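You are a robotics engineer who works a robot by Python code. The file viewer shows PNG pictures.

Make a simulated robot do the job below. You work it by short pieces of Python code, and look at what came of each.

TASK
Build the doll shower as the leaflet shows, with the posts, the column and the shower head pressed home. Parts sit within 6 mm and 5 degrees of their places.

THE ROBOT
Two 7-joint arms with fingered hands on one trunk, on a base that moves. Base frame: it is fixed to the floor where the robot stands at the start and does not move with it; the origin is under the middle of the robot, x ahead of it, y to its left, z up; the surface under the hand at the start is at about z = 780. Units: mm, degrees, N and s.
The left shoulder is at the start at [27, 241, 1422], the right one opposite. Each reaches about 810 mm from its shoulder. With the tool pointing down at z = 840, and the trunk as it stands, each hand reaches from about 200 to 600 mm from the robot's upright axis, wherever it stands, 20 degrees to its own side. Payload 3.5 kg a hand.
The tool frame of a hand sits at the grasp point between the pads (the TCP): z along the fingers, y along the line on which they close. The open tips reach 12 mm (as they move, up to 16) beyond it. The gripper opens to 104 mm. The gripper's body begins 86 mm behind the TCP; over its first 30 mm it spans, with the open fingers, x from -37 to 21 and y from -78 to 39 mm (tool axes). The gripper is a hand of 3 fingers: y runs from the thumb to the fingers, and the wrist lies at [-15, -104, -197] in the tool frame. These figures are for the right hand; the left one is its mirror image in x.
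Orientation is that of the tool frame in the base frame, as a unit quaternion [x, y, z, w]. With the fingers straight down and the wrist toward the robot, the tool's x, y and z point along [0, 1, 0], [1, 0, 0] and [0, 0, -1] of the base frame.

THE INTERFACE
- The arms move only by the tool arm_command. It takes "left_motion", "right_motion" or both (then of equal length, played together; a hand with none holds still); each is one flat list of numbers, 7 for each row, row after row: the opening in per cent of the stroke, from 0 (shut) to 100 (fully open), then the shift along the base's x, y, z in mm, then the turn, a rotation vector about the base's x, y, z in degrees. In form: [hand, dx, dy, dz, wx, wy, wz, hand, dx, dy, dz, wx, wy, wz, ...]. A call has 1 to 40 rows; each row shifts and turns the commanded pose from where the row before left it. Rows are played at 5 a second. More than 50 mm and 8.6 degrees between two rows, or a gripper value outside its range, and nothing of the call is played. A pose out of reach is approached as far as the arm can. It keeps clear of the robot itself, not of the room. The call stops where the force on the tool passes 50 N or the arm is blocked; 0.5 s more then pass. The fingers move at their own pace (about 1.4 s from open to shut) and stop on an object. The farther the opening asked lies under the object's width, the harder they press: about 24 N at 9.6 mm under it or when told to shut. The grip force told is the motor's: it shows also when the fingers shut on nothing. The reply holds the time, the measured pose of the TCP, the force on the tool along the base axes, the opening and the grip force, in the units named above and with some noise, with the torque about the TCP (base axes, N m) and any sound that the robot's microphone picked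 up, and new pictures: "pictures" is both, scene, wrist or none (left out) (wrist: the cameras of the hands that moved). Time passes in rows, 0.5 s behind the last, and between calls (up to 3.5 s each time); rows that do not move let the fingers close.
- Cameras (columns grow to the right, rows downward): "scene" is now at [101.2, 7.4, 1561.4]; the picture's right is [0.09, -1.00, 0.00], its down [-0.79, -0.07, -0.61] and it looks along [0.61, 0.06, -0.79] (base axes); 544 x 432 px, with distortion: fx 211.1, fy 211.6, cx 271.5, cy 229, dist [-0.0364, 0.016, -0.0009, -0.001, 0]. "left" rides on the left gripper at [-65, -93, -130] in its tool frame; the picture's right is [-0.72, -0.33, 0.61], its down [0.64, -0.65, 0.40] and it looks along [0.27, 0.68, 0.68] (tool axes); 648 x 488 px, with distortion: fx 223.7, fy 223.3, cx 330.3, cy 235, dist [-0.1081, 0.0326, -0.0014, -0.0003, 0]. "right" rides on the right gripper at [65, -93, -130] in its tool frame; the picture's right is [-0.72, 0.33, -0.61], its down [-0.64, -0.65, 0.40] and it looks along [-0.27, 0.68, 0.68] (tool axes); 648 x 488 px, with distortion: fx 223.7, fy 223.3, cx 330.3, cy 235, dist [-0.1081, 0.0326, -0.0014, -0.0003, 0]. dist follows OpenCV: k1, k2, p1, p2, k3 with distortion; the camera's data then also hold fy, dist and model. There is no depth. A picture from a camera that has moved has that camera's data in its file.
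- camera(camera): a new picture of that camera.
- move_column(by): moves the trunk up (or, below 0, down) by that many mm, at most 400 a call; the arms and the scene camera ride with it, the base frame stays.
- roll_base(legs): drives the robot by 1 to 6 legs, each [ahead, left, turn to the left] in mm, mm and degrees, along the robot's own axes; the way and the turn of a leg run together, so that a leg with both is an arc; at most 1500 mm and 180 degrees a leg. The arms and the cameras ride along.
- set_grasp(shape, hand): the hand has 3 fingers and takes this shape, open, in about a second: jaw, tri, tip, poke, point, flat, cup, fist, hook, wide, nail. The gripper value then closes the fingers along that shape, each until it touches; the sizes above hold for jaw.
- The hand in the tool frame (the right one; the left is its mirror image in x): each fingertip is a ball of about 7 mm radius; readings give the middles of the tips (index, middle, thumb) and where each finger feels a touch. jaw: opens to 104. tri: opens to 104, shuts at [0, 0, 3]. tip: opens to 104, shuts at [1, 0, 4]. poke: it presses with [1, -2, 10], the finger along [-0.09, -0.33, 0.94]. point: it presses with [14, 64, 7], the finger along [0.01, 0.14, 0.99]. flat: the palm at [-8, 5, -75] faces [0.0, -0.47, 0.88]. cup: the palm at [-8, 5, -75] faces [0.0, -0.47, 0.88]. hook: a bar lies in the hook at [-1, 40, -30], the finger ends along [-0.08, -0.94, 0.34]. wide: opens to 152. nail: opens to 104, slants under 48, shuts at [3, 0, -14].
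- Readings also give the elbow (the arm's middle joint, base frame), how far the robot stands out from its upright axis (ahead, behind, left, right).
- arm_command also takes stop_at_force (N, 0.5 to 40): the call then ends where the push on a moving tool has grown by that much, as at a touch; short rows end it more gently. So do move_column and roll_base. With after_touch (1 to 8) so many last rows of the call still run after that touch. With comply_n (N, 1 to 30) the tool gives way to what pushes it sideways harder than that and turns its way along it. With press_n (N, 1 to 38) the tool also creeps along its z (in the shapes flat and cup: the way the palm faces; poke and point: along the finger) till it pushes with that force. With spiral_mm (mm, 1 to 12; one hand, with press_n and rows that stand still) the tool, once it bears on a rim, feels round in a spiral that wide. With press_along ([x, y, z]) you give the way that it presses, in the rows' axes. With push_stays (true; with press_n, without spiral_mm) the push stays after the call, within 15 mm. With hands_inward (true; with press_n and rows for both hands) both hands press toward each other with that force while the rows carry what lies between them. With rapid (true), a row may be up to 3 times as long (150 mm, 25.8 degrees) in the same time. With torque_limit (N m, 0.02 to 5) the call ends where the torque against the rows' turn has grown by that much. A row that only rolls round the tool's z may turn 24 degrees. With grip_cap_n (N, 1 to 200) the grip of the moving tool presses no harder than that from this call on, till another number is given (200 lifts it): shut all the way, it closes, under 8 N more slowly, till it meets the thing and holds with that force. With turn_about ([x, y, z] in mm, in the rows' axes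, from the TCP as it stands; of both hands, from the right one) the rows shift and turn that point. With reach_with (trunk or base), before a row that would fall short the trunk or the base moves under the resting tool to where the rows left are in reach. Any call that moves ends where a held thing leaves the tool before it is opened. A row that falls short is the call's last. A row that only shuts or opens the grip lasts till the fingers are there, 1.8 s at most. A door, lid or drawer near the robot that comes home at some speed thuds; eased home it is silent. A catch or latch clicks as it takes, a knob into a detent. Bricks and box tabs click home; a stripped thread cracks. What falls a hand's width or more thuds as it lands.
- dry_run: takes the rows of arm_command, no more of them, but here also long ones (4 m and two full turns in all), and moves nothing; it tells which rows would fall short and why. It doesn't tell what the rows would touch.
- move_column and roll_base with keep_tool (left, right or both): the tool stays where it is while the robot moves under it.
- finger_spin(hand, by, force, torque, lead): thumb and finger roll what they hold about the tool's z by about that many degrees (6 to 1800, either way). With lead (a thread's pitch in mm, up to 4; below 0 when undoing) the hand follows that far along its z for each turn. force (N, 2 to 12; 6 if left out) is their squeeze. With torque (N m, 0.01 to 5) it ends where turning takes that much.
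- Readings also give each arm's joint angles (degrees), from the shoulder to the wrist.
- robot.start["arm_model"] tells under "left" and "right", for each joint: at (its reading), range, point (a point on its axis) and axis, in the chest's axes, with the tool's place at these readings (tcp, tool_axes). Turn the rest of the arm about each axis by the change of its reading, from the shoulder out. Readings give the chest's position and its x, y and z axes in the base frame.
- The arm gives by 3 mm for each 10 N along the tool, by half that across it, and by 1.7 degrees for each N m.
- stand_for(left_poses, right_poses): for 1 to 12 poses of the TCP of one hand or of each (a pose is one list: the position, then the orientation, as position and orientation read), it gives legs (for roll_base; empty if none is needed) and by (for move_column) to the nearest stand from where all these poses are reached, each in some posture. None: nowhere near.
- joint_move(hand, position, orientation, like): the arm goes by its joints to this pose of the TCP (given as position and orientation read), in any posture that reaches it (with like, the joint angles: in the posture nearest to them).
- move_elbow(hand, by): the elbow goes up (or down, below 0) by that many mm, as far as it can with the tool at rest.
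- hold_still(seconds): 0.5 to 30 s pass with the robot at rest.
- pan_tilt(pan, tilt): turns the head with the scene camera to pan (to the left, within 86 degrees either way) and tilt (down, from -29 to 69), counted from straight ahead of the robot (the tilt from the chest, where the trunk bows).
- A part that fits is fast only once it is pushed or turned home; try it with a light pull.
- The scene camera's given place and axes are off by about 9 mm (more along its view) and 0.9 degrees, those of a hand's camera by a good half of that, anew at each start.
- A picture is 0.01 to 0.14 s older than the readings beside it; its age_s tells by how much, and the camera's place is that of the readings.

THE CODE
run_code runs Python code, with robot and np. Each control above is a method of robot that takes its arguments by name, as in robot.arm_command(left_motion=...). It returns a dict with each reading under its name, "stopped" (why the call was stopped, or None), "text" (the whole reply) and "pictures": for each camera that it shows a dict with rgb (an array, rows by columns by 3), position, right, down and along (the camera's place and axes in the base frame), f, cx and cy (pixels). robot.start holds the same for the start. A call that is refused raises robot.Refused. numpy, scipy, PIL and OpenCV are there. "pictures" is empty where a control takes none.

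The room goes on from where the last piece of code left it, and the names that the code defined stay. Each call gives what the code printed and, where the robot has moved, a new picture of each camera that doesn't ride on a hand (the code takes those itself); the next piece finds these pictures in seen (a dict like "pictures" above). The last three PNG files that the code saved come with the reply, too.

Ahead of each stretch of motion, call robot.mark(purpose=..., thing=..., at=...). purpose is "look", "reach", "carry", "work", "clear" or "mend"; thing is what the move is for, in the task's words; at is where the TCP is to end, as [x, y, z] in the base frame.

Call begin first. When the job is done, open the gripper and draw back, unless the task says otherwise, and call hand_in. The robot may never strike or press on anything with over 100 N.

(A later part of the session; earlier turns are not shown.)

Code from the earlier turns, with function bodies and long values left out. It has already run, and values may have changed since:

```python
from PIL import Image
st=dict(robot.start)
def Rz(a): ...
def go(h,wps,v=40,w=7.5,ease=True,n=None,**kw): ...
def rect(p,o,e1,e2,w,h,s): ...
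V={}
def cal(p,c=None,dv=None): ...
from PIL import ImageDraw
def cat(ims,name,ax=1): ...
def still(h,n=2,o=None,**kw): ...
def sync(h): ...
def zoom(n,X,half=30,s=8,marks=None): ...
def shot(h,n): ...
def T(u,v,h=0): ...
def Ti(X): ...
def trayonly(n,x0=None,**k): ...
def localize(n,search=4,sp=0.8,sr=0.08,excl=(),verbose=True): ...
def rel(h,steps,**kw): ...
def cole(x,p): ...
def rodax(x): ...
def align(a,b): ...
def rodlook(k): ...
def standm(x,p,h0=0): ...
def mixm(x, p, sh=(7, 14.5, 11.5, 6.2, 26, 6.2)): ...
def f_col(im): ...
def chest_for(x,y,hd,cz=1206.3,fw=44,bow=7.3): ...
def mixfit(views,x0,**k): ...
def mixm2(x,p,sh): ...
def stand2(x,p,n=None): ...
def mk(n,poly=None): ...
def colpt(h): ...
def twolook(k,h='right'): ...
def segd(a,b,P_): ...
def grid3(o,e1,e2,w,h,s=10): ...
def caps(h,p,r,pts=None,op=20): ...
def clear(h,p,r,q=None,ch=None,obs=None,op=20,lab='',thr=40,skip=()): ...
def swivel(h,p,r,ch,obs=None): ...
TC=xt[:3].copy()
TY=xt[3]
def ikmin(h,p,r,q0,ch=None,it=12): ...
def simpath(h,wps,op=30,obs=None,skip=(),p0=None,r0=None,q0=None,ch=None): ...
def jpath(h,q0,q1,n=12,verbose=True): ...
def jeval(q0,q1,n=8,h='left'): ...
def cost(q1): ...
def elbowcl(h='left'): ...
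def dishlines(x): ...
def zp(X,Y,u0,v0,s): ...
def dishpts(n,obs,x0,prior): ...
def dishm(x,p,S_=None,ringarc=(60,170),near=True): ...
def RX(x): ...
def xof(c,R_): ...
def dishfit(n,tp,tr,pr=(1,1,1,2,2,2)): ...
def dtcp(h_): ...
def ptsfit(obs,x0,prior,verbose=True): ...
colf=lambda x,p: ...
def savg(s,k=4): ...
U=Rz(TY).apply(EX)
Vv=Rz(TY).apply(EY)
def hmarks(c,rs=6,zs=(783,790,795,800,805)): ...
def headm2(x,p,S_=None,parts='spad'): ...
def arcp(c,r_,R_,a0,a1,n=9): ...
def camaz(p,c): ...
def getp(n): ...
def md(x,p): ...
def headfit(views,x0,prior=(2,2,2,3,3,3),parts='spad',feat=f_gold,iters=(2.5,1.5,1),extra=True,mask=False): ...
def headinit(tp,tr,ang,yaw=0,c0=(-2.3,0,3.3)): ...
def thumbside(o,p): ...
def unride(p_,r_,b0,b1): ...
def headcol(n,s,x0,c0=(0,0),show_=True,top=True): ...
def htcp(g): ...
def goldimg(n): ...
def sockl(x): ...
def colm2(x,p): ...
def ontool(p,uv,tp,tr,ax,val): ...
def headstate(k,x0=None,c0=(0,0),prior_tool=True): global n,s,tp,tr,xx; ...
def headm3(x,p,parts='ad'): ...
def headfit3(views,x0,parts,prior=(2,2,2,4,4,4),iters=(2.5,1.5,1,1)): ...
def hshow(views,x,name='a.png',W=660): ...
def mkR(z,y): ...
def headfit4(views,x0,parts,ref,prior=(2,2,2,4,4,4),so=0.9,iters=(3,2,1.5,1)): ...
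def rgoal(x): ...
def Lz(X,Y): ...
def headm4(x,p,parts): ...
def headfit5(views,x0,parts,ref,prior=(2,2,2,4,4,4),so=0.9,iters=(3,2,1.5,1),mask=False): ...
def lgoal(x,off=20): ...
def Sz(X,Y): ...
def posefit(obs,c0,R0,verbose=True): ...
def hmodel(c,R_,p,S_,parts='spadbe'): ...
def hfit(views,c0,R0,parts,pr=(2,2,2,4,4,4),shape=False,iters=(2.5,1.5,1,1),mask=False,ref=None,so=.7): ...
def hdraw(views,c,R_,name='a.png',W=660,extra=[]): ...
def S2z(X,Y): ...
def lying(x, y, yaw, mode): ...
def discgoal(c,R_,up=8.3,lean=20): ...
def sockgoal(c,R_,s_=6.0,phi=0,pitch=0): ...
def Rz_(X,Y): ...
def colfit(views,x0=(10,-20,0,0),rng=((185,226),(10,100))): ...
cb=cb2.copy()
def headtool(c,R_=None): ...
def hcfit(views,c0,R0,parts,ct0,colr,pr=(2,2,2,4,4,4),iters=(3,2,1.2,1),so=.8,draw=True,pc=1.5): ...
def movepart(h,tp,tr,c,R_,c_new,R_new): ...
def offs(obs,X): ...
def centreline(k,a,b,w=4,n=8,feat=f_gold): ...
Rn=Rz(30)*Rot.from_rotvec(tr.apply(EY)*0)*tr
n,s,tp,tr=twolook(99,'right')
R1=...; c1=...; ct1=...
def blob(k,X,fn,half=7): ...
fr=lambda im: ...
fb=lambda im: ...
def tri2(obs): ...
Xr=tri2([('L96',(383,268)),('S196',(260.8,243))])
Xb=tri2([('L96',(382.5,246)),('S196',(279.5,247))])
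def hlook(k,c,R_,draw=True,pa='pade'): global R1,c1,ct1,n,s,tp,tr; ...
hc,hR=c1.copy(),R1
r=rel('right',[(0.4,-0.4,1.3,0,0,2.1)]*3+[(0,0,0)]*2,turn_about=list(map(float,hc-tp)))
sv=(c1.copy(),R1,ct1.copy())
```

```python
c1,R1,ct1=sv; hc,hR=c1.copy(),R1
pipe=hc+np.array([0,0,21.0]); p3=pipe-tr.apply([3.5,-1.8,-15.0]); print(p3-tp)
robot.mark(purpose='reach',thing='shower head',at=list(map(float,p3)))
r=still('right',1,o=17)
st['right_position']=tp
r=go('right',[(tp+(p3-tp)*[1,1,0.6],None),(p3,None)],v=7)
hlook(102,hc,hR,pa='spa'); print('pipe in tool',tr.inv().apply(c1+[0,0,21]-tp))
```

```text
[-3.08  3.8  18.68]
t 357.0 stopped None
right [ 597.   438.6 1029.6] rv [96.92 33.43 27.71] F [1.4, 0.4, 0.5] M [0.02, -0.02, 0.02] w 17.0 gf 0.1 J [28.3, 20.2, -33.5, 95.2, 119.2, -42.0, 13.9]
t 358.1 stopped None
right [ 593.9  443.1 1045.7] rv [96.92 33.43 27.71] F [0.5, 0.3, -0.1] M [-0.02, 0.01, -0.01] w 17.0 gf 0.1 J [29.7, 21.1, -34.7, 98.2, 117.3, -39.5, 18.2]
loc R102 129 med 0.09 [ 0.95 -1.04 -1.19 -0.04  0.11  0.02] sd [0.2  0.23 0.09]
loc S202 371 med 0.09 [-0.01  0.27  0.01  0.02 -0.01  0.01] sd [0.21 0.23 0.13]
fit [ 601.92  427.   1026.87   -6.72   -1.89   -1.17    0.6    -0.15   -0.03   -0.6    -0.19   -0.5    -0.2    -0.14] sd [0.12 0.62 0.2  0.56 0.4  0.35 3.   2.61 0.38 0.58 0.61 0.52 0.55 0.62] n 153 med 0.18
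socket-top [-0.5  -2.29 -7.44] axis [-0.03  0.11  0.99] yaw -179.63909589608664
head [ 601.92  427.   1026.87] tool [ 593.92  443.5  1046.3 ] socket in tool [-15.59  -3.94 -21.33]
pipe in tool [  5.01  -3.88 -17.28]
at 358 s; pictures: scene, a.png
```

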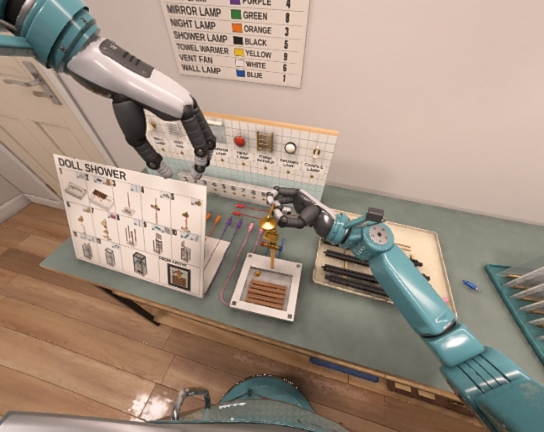

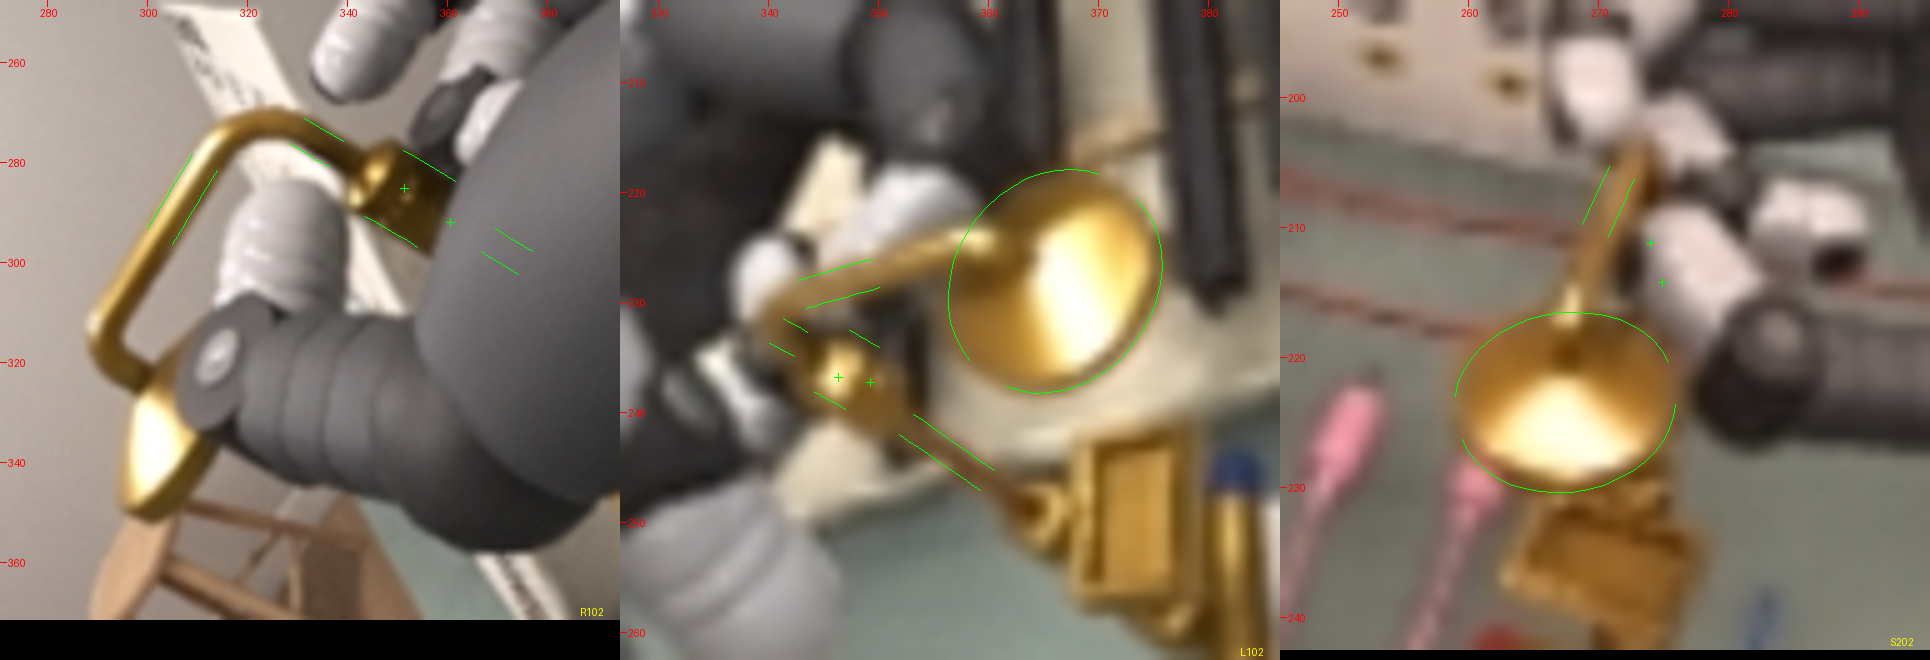

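```python
print('pipe in tool',tr.inv().apply(hc+[0,0,21]-tp))
robot.mark(purpose='work',thing='shower head',at=list(map(float,tp-[0,0,5])))
r=still('right',1,o=0,grip_cap_n=8)
r=rel('right',[(0.1,0,0,0,0,2.3)]*2,turn_about=list(map(float,hc+[0,0,21]-tp)))
hlook(103,hc,Rz(-175),pa='spade'); print('pipe in tool',tr.inv().apply(c1+R1.apply([0,0,21])-tp))
```

```text
pipe in tool [  4.04  -2.12 -15.51]
t 359.4 stopped None
right [ 593.8  443.1 1045.7] rv [97.1  33.43 27.61] F [0.1, 0.1, 0.0] M [-0.03, 0.01, 0.0] w 2.1 gf 7.6 J [29.7, 21.1, -34.7, 98.2, 117.3, -39.5, 18.1]
  touch right [[4.3, 0.0, -14.5], None, [2.8, -5.4, -16.5]] tips [[4.5, 5.2, -13.9], [-8.6, -2.6, -49.6], [3.3, -10.6, -16.0]]
t 360.3 stopped None
right [ 593.   442.2 1047.8] rv [96.03 37.55 31.13] F [0.5, 1.3, 0.4] M [0.03, 0.03, -0.03] w 0.1 gf 8.0 J [32.2, 20.0, -34.5, 94.1, 120.0, -45.7, 16.7]
  touch right [[4.6, -0.3, -15.0], None, [3.2, -5.1, -16.6]] tips [[4.5, 3.5, -14.5], [-8.1, -3.2, -57.0], [2.1, -9.8, -16.2]]
loc R103 123 med 0.1 [ 0.39 -0.26 -0.48  0.06  0.1   0.11] sd [0.18 0.21 0.09]
loc S203 371 med 0.09 [-0.06  0.28  0.    0.03 -0.01  0.01] sd [0.21 0.23 0.13]
fit [ 604.22  429.86 1026.49    1.49   -1.29   -2.33    1.32    0.05   -0.43   -0.38   -1.02   -1.25   -1.     -0.95] sd [0.13 0.53 0.13 0.55 0.31 0.41 3.01 2.58 0.36 0.47 0.59 0.52 0.37 0.61] n 176 med 0.21
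socket-top [ 0.48  0.53 -7.82] axis [-0.02 -0.03  1.  ] yaw -177.34656259762374
head [ 604.22  429.86 1026.49] tool [ 593.61  442.69 1046.75] socket in tool [-16.65  -0.96 -20.23]
pipe in tool [  3.95  -1.65 -16.22]
at 360 s; pictures: scene, a.png
```

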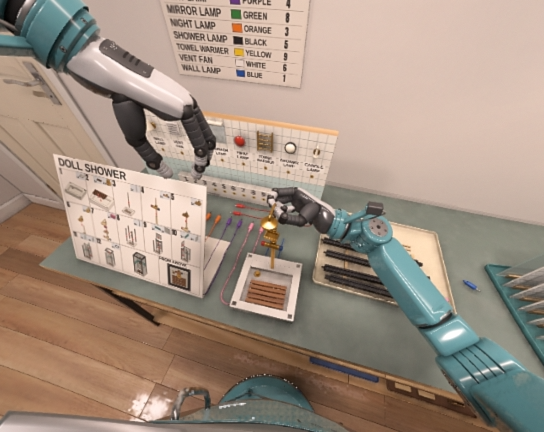

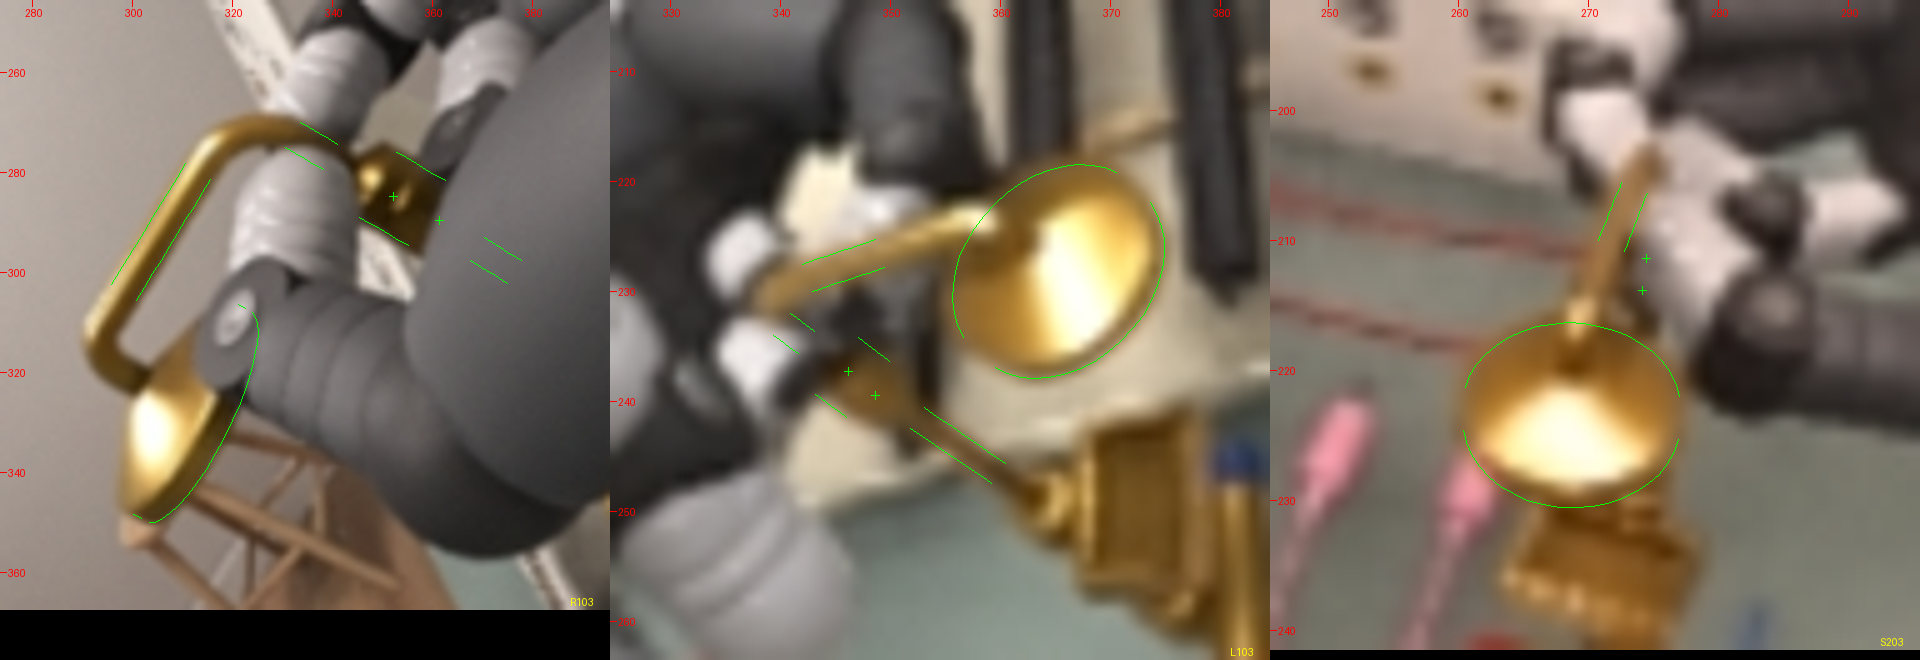

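```python
hc,hR=c1.copy(),R1
r=rel('right',[(-0.5,-0.1,-0.3,0,0,1.7)]*2+[(0,0,-1.0)]*12,turn_about=list(map(float,hc+[0,0,21]-tp)),stop_at_force=15); print(r.get('heard'))
hlook(104,hc+[-1,0,-0.5],Rz(-175),pa='spade'); print('pipe in tool',tr.inv().apply(c1+R1.apply([0,0,21])-tp))
```

```text
t 363.4 stopped None
right [ 590.3  440.9 1040.8] rv [95.22 40.32 33.79] F [-0.2, 0.7, 13.5] M [-0.17, -0.13, 0.02] w 0.1 gf 8.1 J [33.4, 18.5, -34.3, 90.0, 122.0, -50.9, 14.1]
  touch right [[2.7, 1.6, -15.9], None, [3.7, -6.5, -16.2]] tips [[4.5, 3.5, -14.5], [-8.5, -1.8, -57.8], [4.8, -9.8, -15.4]]
None
loc R104 111 med 0.12 [ 0.82 -0.39  0.19  0.    0.11  0.04] sd [0.18 0.22 0.1 ]
loc S204 371 med 0.09 [-0.05  0.22  0.01  0.03 -0.01  0.01] sd [0.21 0.23 0.13]
fit [ 604.78  428.66 1025.87    0.96   -5.23   -1.41    0.57   -0.45   -0.52   -0.52   -1.06   -1.12   -1.05   -0.84] sd [0.12 0.49 0.11 0.49 0.29 0.38 3.02 2.58 0.37 0.46 0.57 0.52 0.38 0.61] n 181 med 0.2
socket-top [ 0.47 -0.23 -8.44] axis [-0.09 -0.02  1.  ] yaw -176.43476293823844
head [ 604.78  428.66 1025.87] tool [ 590.82  442.11 1040.45] socket in tool [-10.54  -0.2  -21.84]
pipe in tool [  9.76  -1.58 -16.65]
at 363 s; pictures: scene, a.png
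```

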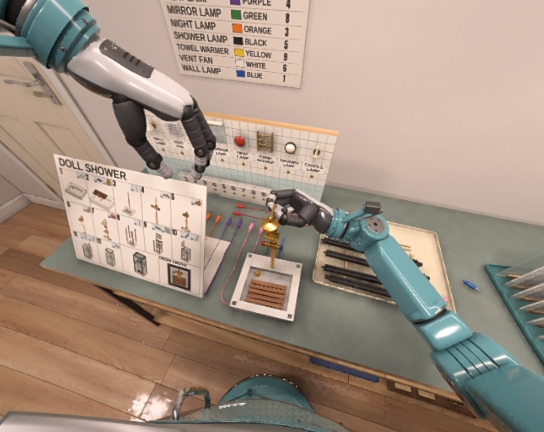

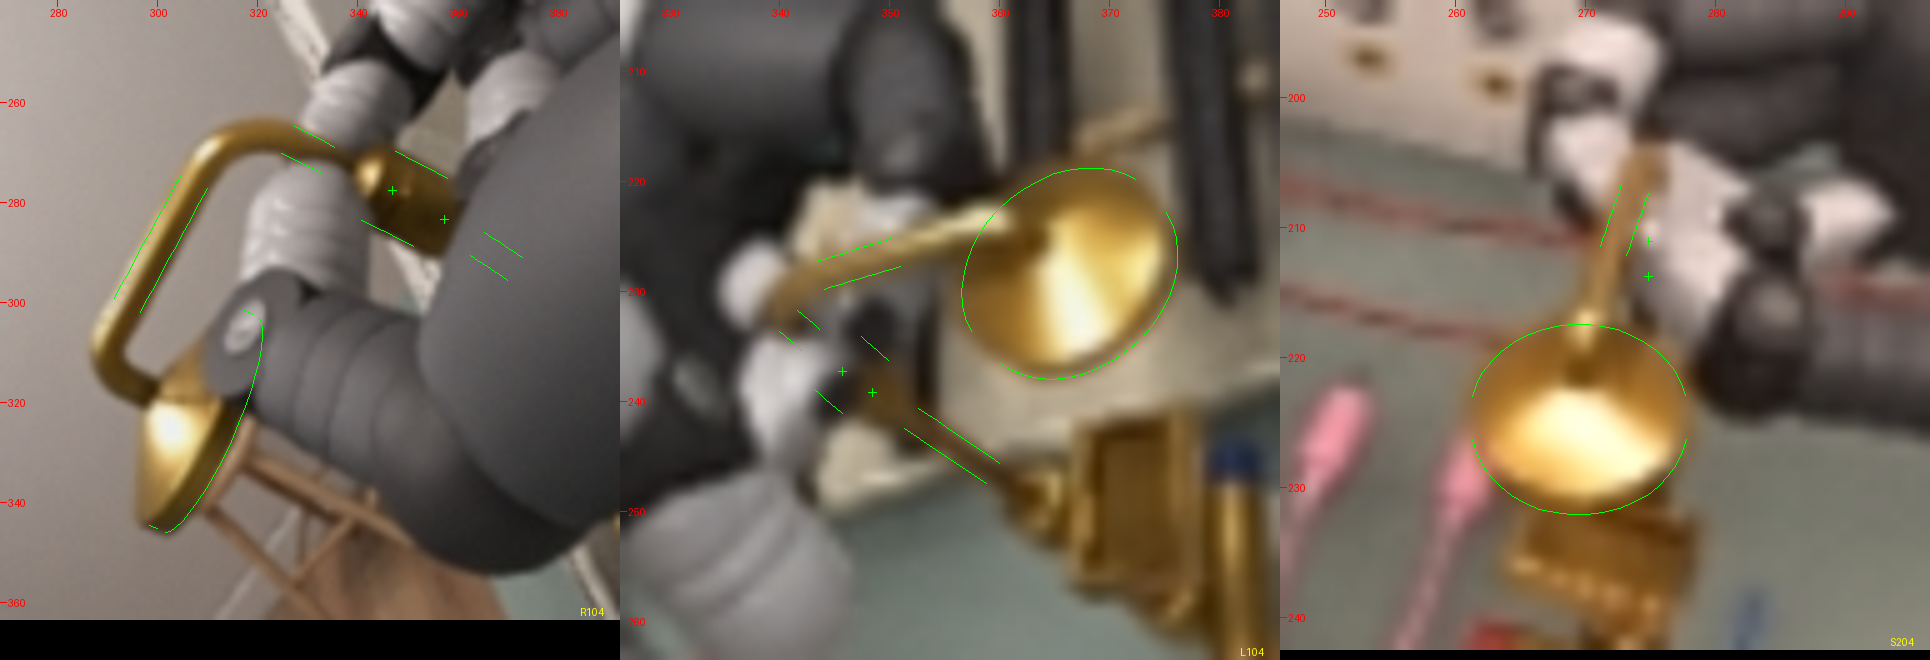

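```python
hc,hR=c1.copy(),R1
r=rel('right',[(0.6,0.5,-0.6)]*5+[(0,0,0)]*2,stop_at_force=7); print(r.get('heard'),r.get('right_mean force'))
hlook(105,hc+[0.5,0.5,0],Rz(-175),pa='spade'); print('pipe in tool',tr.inv().apply(c1+R1.apply([0,0,21])-tp))
```

```text
t 365.0 stopped None
right [ 594.1  443.4 1040.6] rv [95.15 40.29 33.86] F [-1.0, 0.6, 16.3] M [-0.24, -0.16, 0.0] w 0.1 gf 7.6 J [34.0, 17.9, -34.3, 88.6, 122.1, -51.3, 13.5]
  touch right [[3.6, 2.3, -16.4], None, [2.4, -7.2, -18.9]] tips [[5.6, 3.8, -13.3], [-8.5, -1.8, -57.8], [6.1, -8.6, -16.2]]
None [-0.34, -0.03, 16.68]
loc R105 110 med 0.1 [ 0.6  -1.08 -0.34  0.05  0.03 -0.02] sd [0.18 0.22 0.09]
loc S205 371 med 0.09 [-0.07  0.25  0.01  0.03 -0.01  0.01] sd [0.22 0.23 0.13]
fit [ 608.37  430.15 1025.7    -0.89   -5.34   -1.56    2.35    2.06   -0.52   -0.42   -1.04   -0.76   -1.15   -0.59] sd [0.12 0.46 0.11 0.44 0.28 0.35 3.1  2.48 0.35 0.45 0.55 0.52 0.37 0.61] n 176 med 0.14
socket-top [ 1.7  -0.8  -8.61] axis [-0.09  0.02  1.  ] yaw -176.50720761260283
head [ 608.37  430.15 1025.7 ] tool [ 594.13  444.79 1039.2 ] socket in tool [ -9.32  -0.88 -22.62]
pipe in tool [ 10.89  -1.76 -16.98]
at 365 s; pictures: scene, a.png
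```

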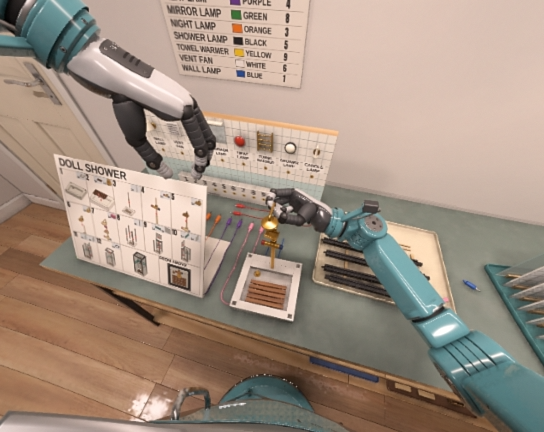

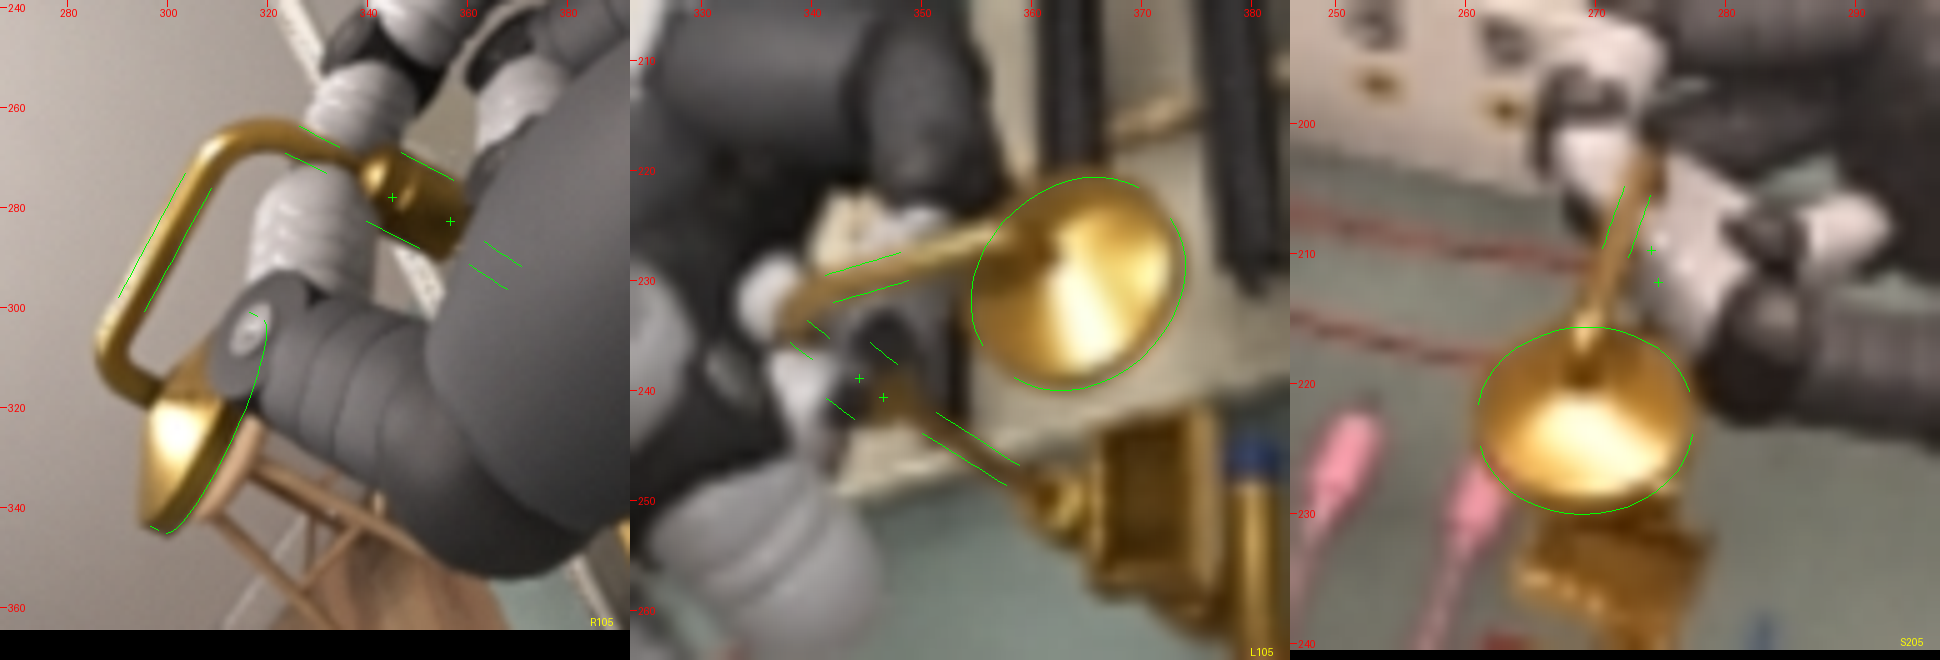

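```python
hc,hR=c1.copy(),R1
r=rel('right',[(-0.6,0,2.0)]*5+[(0,0,0)]*2); print(r.get('heard'),r.get('right_mean force'))
hlook(106,hc+[-3,0,0.5],Rz(-176),pa='spade'); print('pipe in tool',tr.inv().apply(c1+R1.apply([0,0,21])-tp))
```

```text
t 366.9 stopped None
right [ 591.3  443.9 1043.6] rv [95.23 40.19 33.38] F [-1.0, 0.1, 2.5] M [-0.01, -0.04, 0.03] w 0.1 gf 7.8 J [33.7, 18.4, -34.5, 90.2, 121.5, -50.4, 15.0]
  touch right [None, [-10.7, 0.9, -30.6], None] tips [[4.9, 2.0, -14.0], [-8.5, -1.8, -57.8], [2.9, -8.5, -15.3]]
None [-0.6, -0.09, 2.55]
loc R106 110 med 0.1 [ 1.18 -0.34  1.14 -0.07  0.12 -0.05] sd [0.17 0.22 0.09]
loc S206 372 med 0.09 [ 0.01  0.32  0.05  0.03 -0.02  0.01] sd [0.21 0.23 0.13]
fit [ 607.96  429.54 1025.92    1.47   -4.22   -1.04   -0.     -0.93   -0.38   -0.56   -0.61   -0.82   -1.2    -0.64] sd [0.13 0.53 0.12 0.53 0.29 0.41 3.07 2.51 0.35 0.45 0.58 0.52 0.37 0.62] n 175 med 0.2
socket-top [ 1.3  -0.48 -8.39] axis [-0.07 -0.02  1.  ] yaw -177.0813185977287
head [ 607.96  429.54 1025.92] tool [ 591.62  444.36 1042.19] socket in tool [-11.66   0.54 -24.8 ]
pipe in tool [  8.73  -0.87 -19.98]
at 367 s; pictures: scene, a.png
```

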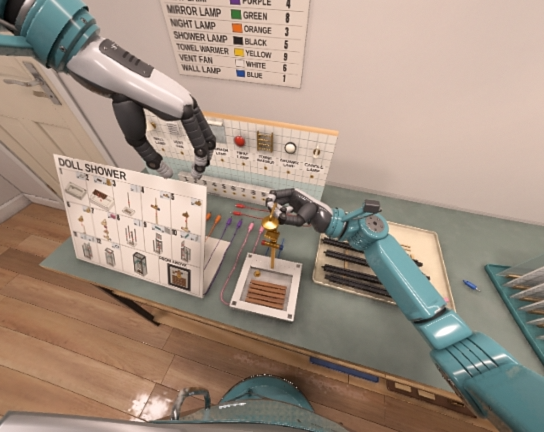

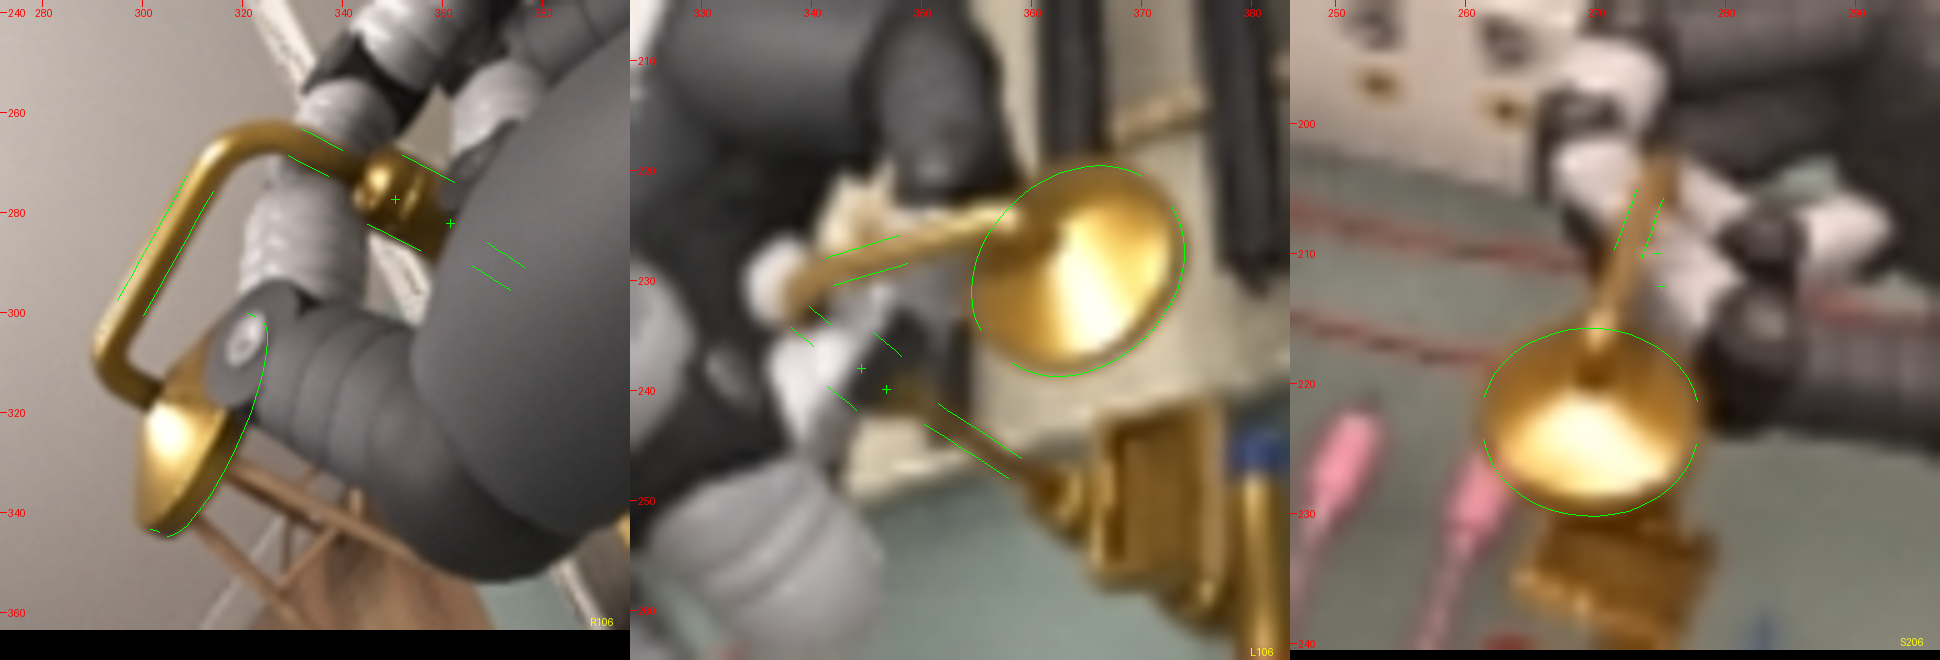

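```python
print(list(V.keys()))
print([ (k,V[k].get('age_s')) for k in list(V)[:2]])
print(V['R85'].keys())
```

```text
['S', 'S1', 'L', 'L1', 'L2', 'L3', 'L4', 'L5', 'R', 'R1', 'S2', 'R2', 'R3', 'L6', 'S3', 'R4', 'L7', 'S4', 'R5', 'S5', 'L8', 'R6', 'R7', 'R8', 'R9', 'S6', 'R10', 'S7', 'L9', 'R11', 'R12', 'R13', 'R14', 'S8', 'R15', 'R16', 'R17', 'R18', 'R19', 'S9', 'R20', 'R21', 'R22', 'R23', 'R24', 'R25', 'R26', 'R27', 'R28', 'R29', 'R30', 'R31', 'S10', 'R32', 'R33', 'R34', 'R35', 'S11', 'R36', 'S12', 'R37', 'S13', 'R38', 'S138', 'R39', 'S139', 'R40', 'S140', 'R41', 'S141', 'R42', 'S142', 'R43', 'S143', 'R44', 'S144', 'R45', 'S145', 'R46', 'R47', 'R48', 'R49', 'R50', 'S150', 'R51', 'S151', 'R52', 'S152', 'R53', 'S153', 'R54', 'S154', 'R55', 'S155', 'L10', 'L11', 'S14', 'L12', 'S15', 'L13', 'S16', 'S17', 'L14', 'S18', 'L15', 'L16', 'L17', 'L18', 'L19', 'L20', 'L21', 'L22', 'L56', 'S156', 'L57', 'S157', 'L58', 'S158', 'L59', 'S159', 'L60', 'S160', 'L61', 'S161', 'L62', 'L63', 'S163', 'L23', 'S19', 'L24', 'tmp', 'L25', 'L26', 'L27', 'L28', 'L29', 'L30', 'L31', 'L32', 'L33', 'L34', 'L64', 'S164', 'L65', 'S165', 'L66', 'S166', 'L67', 'S167', 'G', 'L68', 'S168', 'R60', 'L69', 'S169', 'L70', 'S170', 'L71', 'S171', 'L72', 'S172', 'L73', 'S173', 'R61', 'L74', 'S174', 'R62', 'L75', 'S175', 'R63', 'L76', 'S176', 'R64', 'L77', 'S177', 'R65', 'L78', 'R66', 'L79', 'L80', 'R67', 'L81', 'R68', 'S182', 'R70', 'S183', 'R71', 'R72', 'R73', 'R74', 'R75', 'R76', 'R77', 'R78', 'S184', 'R79', 'R80', 'R81', 'L82', 'R85', 'S185', 'L85', 'R86', 'S186', 'L86', 'R87', 'S187', 'L87', 'R88', 'S188', 'L88', 'R89', 'S189', 'L89', 'R90', 'S190', 'L90', 'R91', 'S191', 'L91', 'R92', 'S192', 'L92', 'R93', 'S193', 'L93', 'R94', 'S194', 'L94', 'R95', 'S195', 'L95', 'R96', 'S196', 'L96', 'R97', 'S197', 'L97',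 'R98', 'S198', 'L98', 'R99', 'S199', 'L99', 'R100', 'S200', 'L100', 'R101', 'S201', 'L101', 'R102', 'S202', 'L102', 'R103', 'S203', 'L103', 'R104', 'S204', 'L104', 'R105', 'S205', 'L105', 'R106', 'S206', 'L106']
[('S', 0.03), ('S1', 0.054)]
dict_keys(['position', 'right', 'down', 'along', 'f', 'cx', 'cy', 'fy', 'dist', 'model', 'age_s', 'rgb', 'cam', 'name', 'g', 'm'])
at 367 s; pictures: none, as the robot has not moved
```

```python
ks=['S12','S13','S138','S141','S145','S150','S155','S14','S18','S156','S161','S163','S19','S164','S166','S168','S170','S172','S174','S177','S182','S184']
ims=[]
for k in ks:
    try:
        p=cal(k); z=zoom(k,cb+[0,0,170],half=34,s=5,marks=[np.array([cb+[0,0,232],cb+[0,0,250]]),cb+[0,0,0]]); ims.append(z[:,85:255])
    except Exception as e: print(k,e)
cat(ims[:11],'a.png'); cat(ims[11:],'b.png')
```

```text
at 367 s; pictures: a.png, b.png
```

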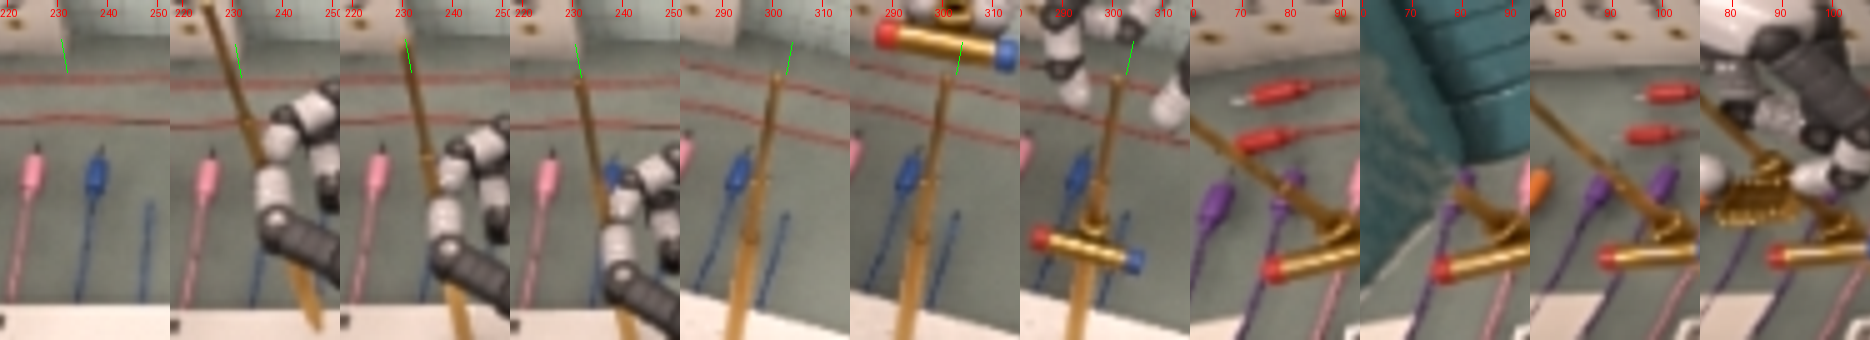

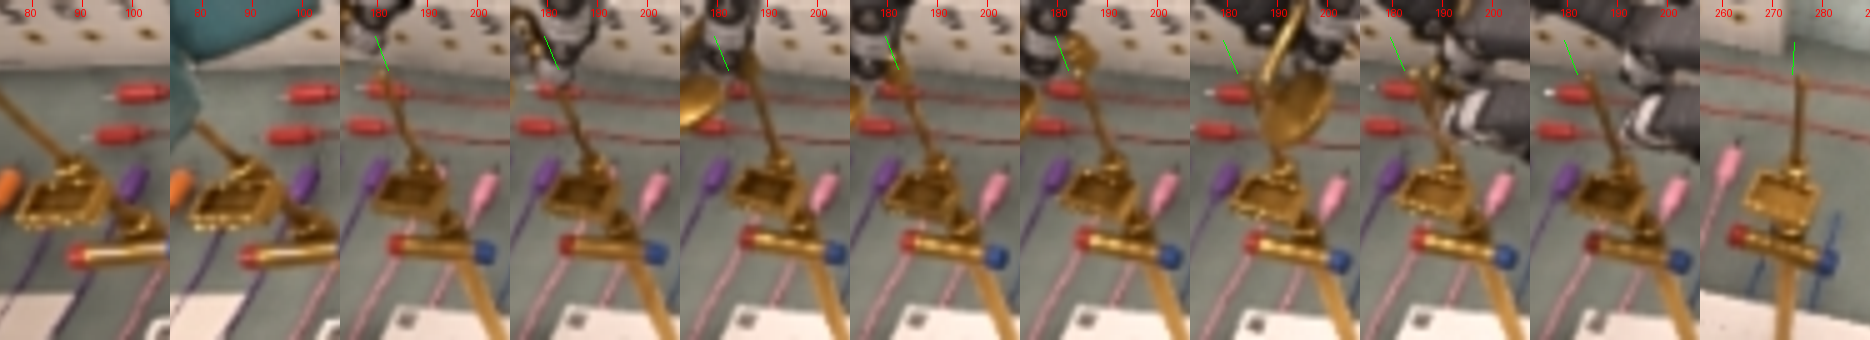

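```python
def mixpos(k):
    l,s_='L%d'%k,'S%d'%(k+100)
    a=tri2([(l,blob(l,Xr,fr,5)),(s_,blob(s_,Xr,fr,4))]); b_=tri2([(l,blob(l,Xb,fb,4)),(s_,blob(s_,Xb,fb,3))])
    return Ti((a+b_)/2),round(np.degrees(np.arctan2(*(Ti(a)-Ti(b_))[1::-1])),1)
for k in list(range(85,107)): print(k,*mixpos(k),'free' if k in(85,86,87,90,91,96,102) else '')
cat([zoom(k,T(45,0,150),half=40,s=5)[:,100:300] for k in ['S185','S190','S191','S196','S201','S202','S203','S206']],'a.png')
```

```text
85 [ 35.9   -1.04 129.56] 82.6 free
86 [ 35.8   -1.02 129.54] 82.4 free
87 [ 35.86  -0.96 129.59] 82.1 free
88 [ 36.34  -0.87 129.48] 82.7 
89 [ 36.01  -0.74 129.16] 83.4 
90 [ 36.24  -0.04 129.  ] 82.9 free
91 [ 36.04  -0.02 129.06] 83.2 free
92 [ 35.51  -0.04 128.87] 83.1 
93 [ 35.08   0.94 128.87] 83.4 
94 [ 35.27   0.75 129.23] 83.0 
95 [ 35.59   1.06 129.17] 83.0 
96 [ 35.44   1.8  128.69] 83.1 free
97 [ 34.78   1.14 128.81] 82.9 
98 [ 34.92   1.11 129.25] 83.1 
99 [ 34.87   0.76 128.96] 83.6 
100 [ 34.26   1.36 128.92] 83.1 
101 [ 35.59   0.18 128.44] 82.9 
102 [ 34.66   0.82 129.19] 83.6 free
103 [ 36.05   0.12 128.92] 84.1 
104 [ 36.43  -0.42 128.79] 84.0 
105 [ 38.63   0.26 128.76] 84.3 
106 [ 38.37  -0.41 128.73] 83.7
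at 367 s; pictures: a.png
```

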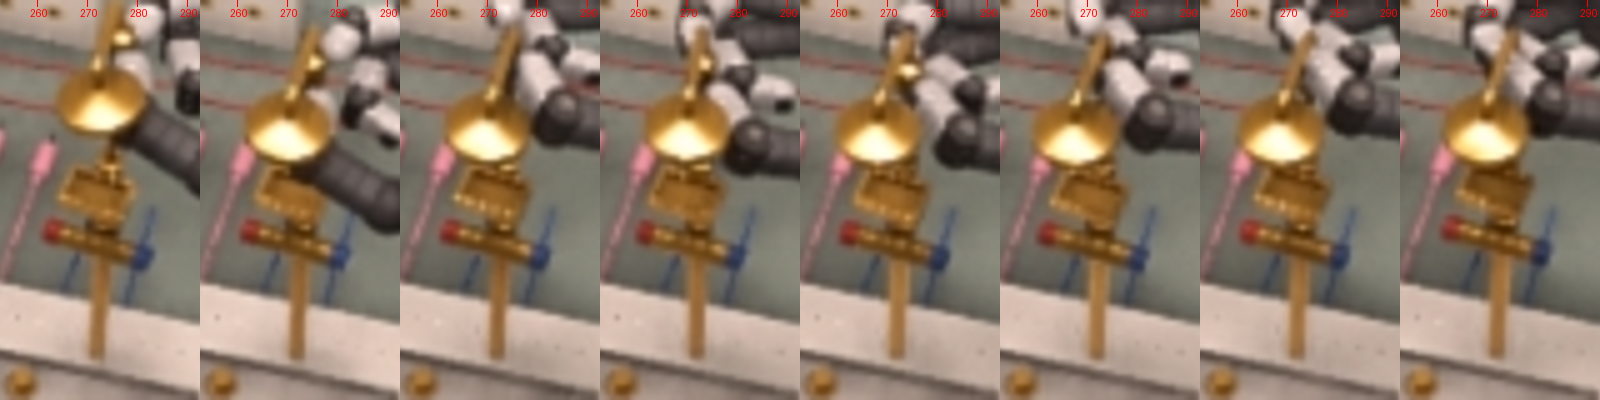

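```python
hc,hR=c1.copy(),R1
sock=hc+hR.apply([0,0,8.0]); p3=sock-Rn.apply([3.0,-1.5,-15.0]); print(p3-tp)
robot.mark(purpose='mend',thing='shower head',at=list(map(float,p3)))
r=rel('right',[(0,0,1.5)])
r=still('right',1,o=18)
sync('right')
r=go('right',[(p3+[0,0,3],Rn),(p3,Rn)],v=6,w=4)
hlook(107,hc,hR,pa='spadeb'); print('socket in tool',tr.inv().apply(c1+R1.apply([0,0,8])-tp), mixpos(107))
```

```text
[ 8.8  -1.32 -8.4 ]
t 367.6 stopped None
right [ 591.2  443.9 1043.8] rv [95.23 40.19 33.38] F [-0.6, 0.1, 2.5] M [-0.05, 0.0, 0.0] w 0.1 gf 5.8 J [33.7, 18.5, -34.5, 90.3, 121.5, -50.4, 15.1]
  touch right [None, [-11.8, 0.4, -30.2], None] tips [[7.4, 1.7, -14.1], [-8.5, -1.8, -57.8], [3.2, -7.8, -15.1]]
t 368.6 stopped None
right [ 592.2  444.4 1042.9] rv [95.23 40.19 33.38] F [1.3, -0.6, 0.0] M [-0.05, -0.03, -0.03] w 20.1 gf 0.1 J [33.8, 18.4, -34.4, 90.2, 121.5, -50.5, 15.1]
t 370.1 stopped None
right [ 600.9  441.8 1034. ] rv [97.68 28.39 23.63] F [0.0, 0.2, -0.8] M [-0.01, 0.0, -0.01] w 20.1 gf 0.2 J [26.9, 22.0, -35.1, 100.4, 115.1, -33.2, 17.4]
loc R107 131 med 0.08 [ 0.07 -0.56 -0.15  0.01  0.1   0.02] sd [0.19 0.23 0.13]
loc S207 373 med 0.08 [-0.07  0.2   0.    0.03 -0.01  0.01] sd [0.21 0.22 0.12]
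fit [ 602.54  432.44 1025.96    0.31    3.64   -1.19    0.12   -0.68   -0.54   -0.1    -1.08   -1.41   -0.75   -0.9 ] sd [0.09 0.33 0.1  0.42 0.22 0.33 3.05 2.53 0.35 0.42 0.56 0.5  0.34 0.61] n 199 med 0.19
socket-top [-4.25  3.11 -8.35] axis [-0.01 -0.03  1.  ] yaw -178.28789173421782
head [ 602.54  432.44 1025.96] tool [ 600.05  442.5  1033.92] socket in tool [ -6.    -3.33 -11.12]
socket in tool [ 1.88 -3.53 -9.78] (array([ 35.5 ,   2.49, 128.8 ]), np.float64(83.5))
at 370 s; pictures: scene, a.png
```

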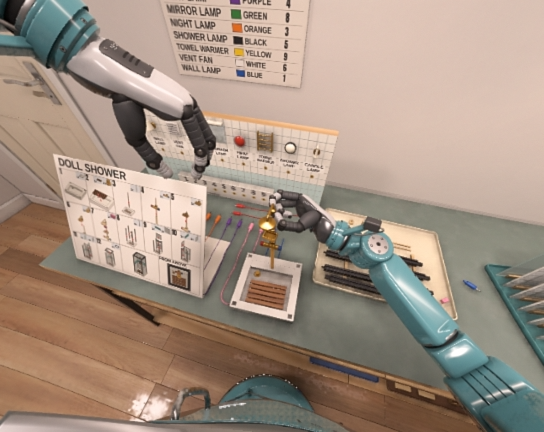

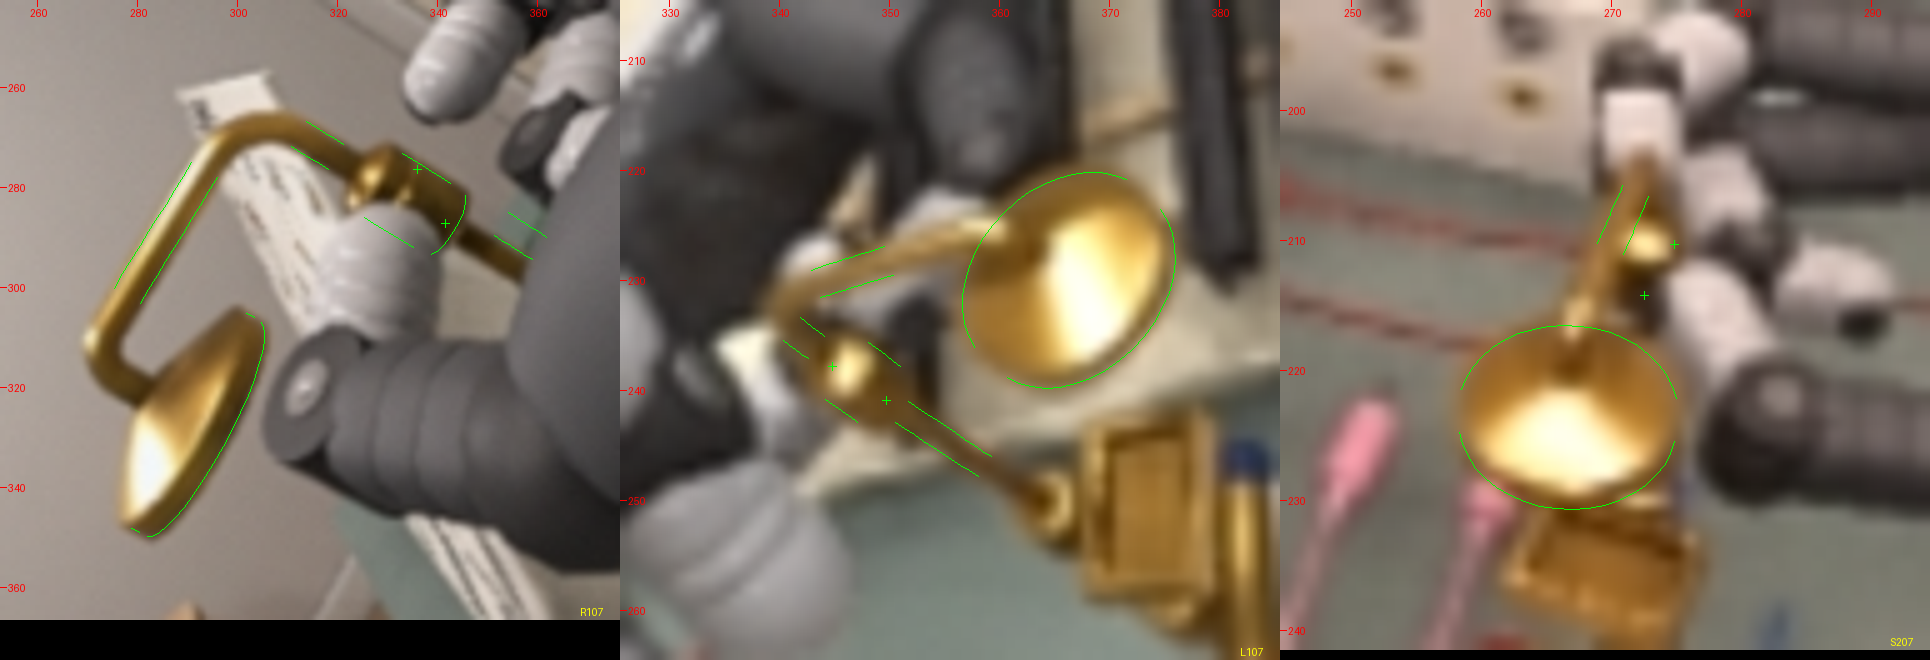

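```python
xt=trayonly(['L107','S207']); print(xt,TC,TY)
xt=trayonly(['L107']); xt=trayonly(['S207'])
```

```text
fit [553.31 423.55   6.12] sd [0.1  0.1  0.07] n 254 med 0.09
[553.31 423.55   6.12] [553.25 423.7  802.57] 6.170913341356211
fit [553.36 423.5    6.14] sd [0.12 0.13 0.09] n 127 med 0.09
fit [553.25 423.64   6.11] sd [0.16 0.16 0.11] n 127 med 0.1
at 370 s; pictures: none, as the robot has not moved
```

```python
def topuv(k,u0,u1,v0,v1,h,s,grid=10):
    p=cal(k); im=rect(p,T(u1,v1,h),-Vv,-U,v1-v0,u1-u0,s); I=Image.fromarray(im); d=ImageDraw.Draw(I)
    for v in range(int(np.ceil(v0/grid))*grid,int(v1)+1,grid):
        X=(v1-v)*s; d.text((X+2,2),str(v),fill=(255,0,0))
        for u in range(int(np.ceil(u0/grid))*grid,int(u1)+1,grid): Y=(u1-u)*s; d.ellipse([X-1,Y-1,X+1,Y+1],fill=(0,255,0))
    for u in range(int(np.ceil(u0/grid))*grid,int(u1)+1,grid): d.text((2,(u1-u)*s-5),str(u),fill=(255,0,0))
    d.text((I.width-70,I.height-14),'%s h%d'%(k,h),fill=(255,255,0))
    return np.array(I)
cat([topuv(k,10,70,-35,35,h,7) for k,h in [('L107',129),('S207',129),('L107',174.5),('S185',174.5)]],'a.png')
cat([topuv(k,-15,65,-35,35,h,7) for k,h in [('L107',256.5),('S207',256.5),('L107',242),('S207',242)]],'b.png')
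```

```text
at 370 s; pictures: a.png, b.png
```

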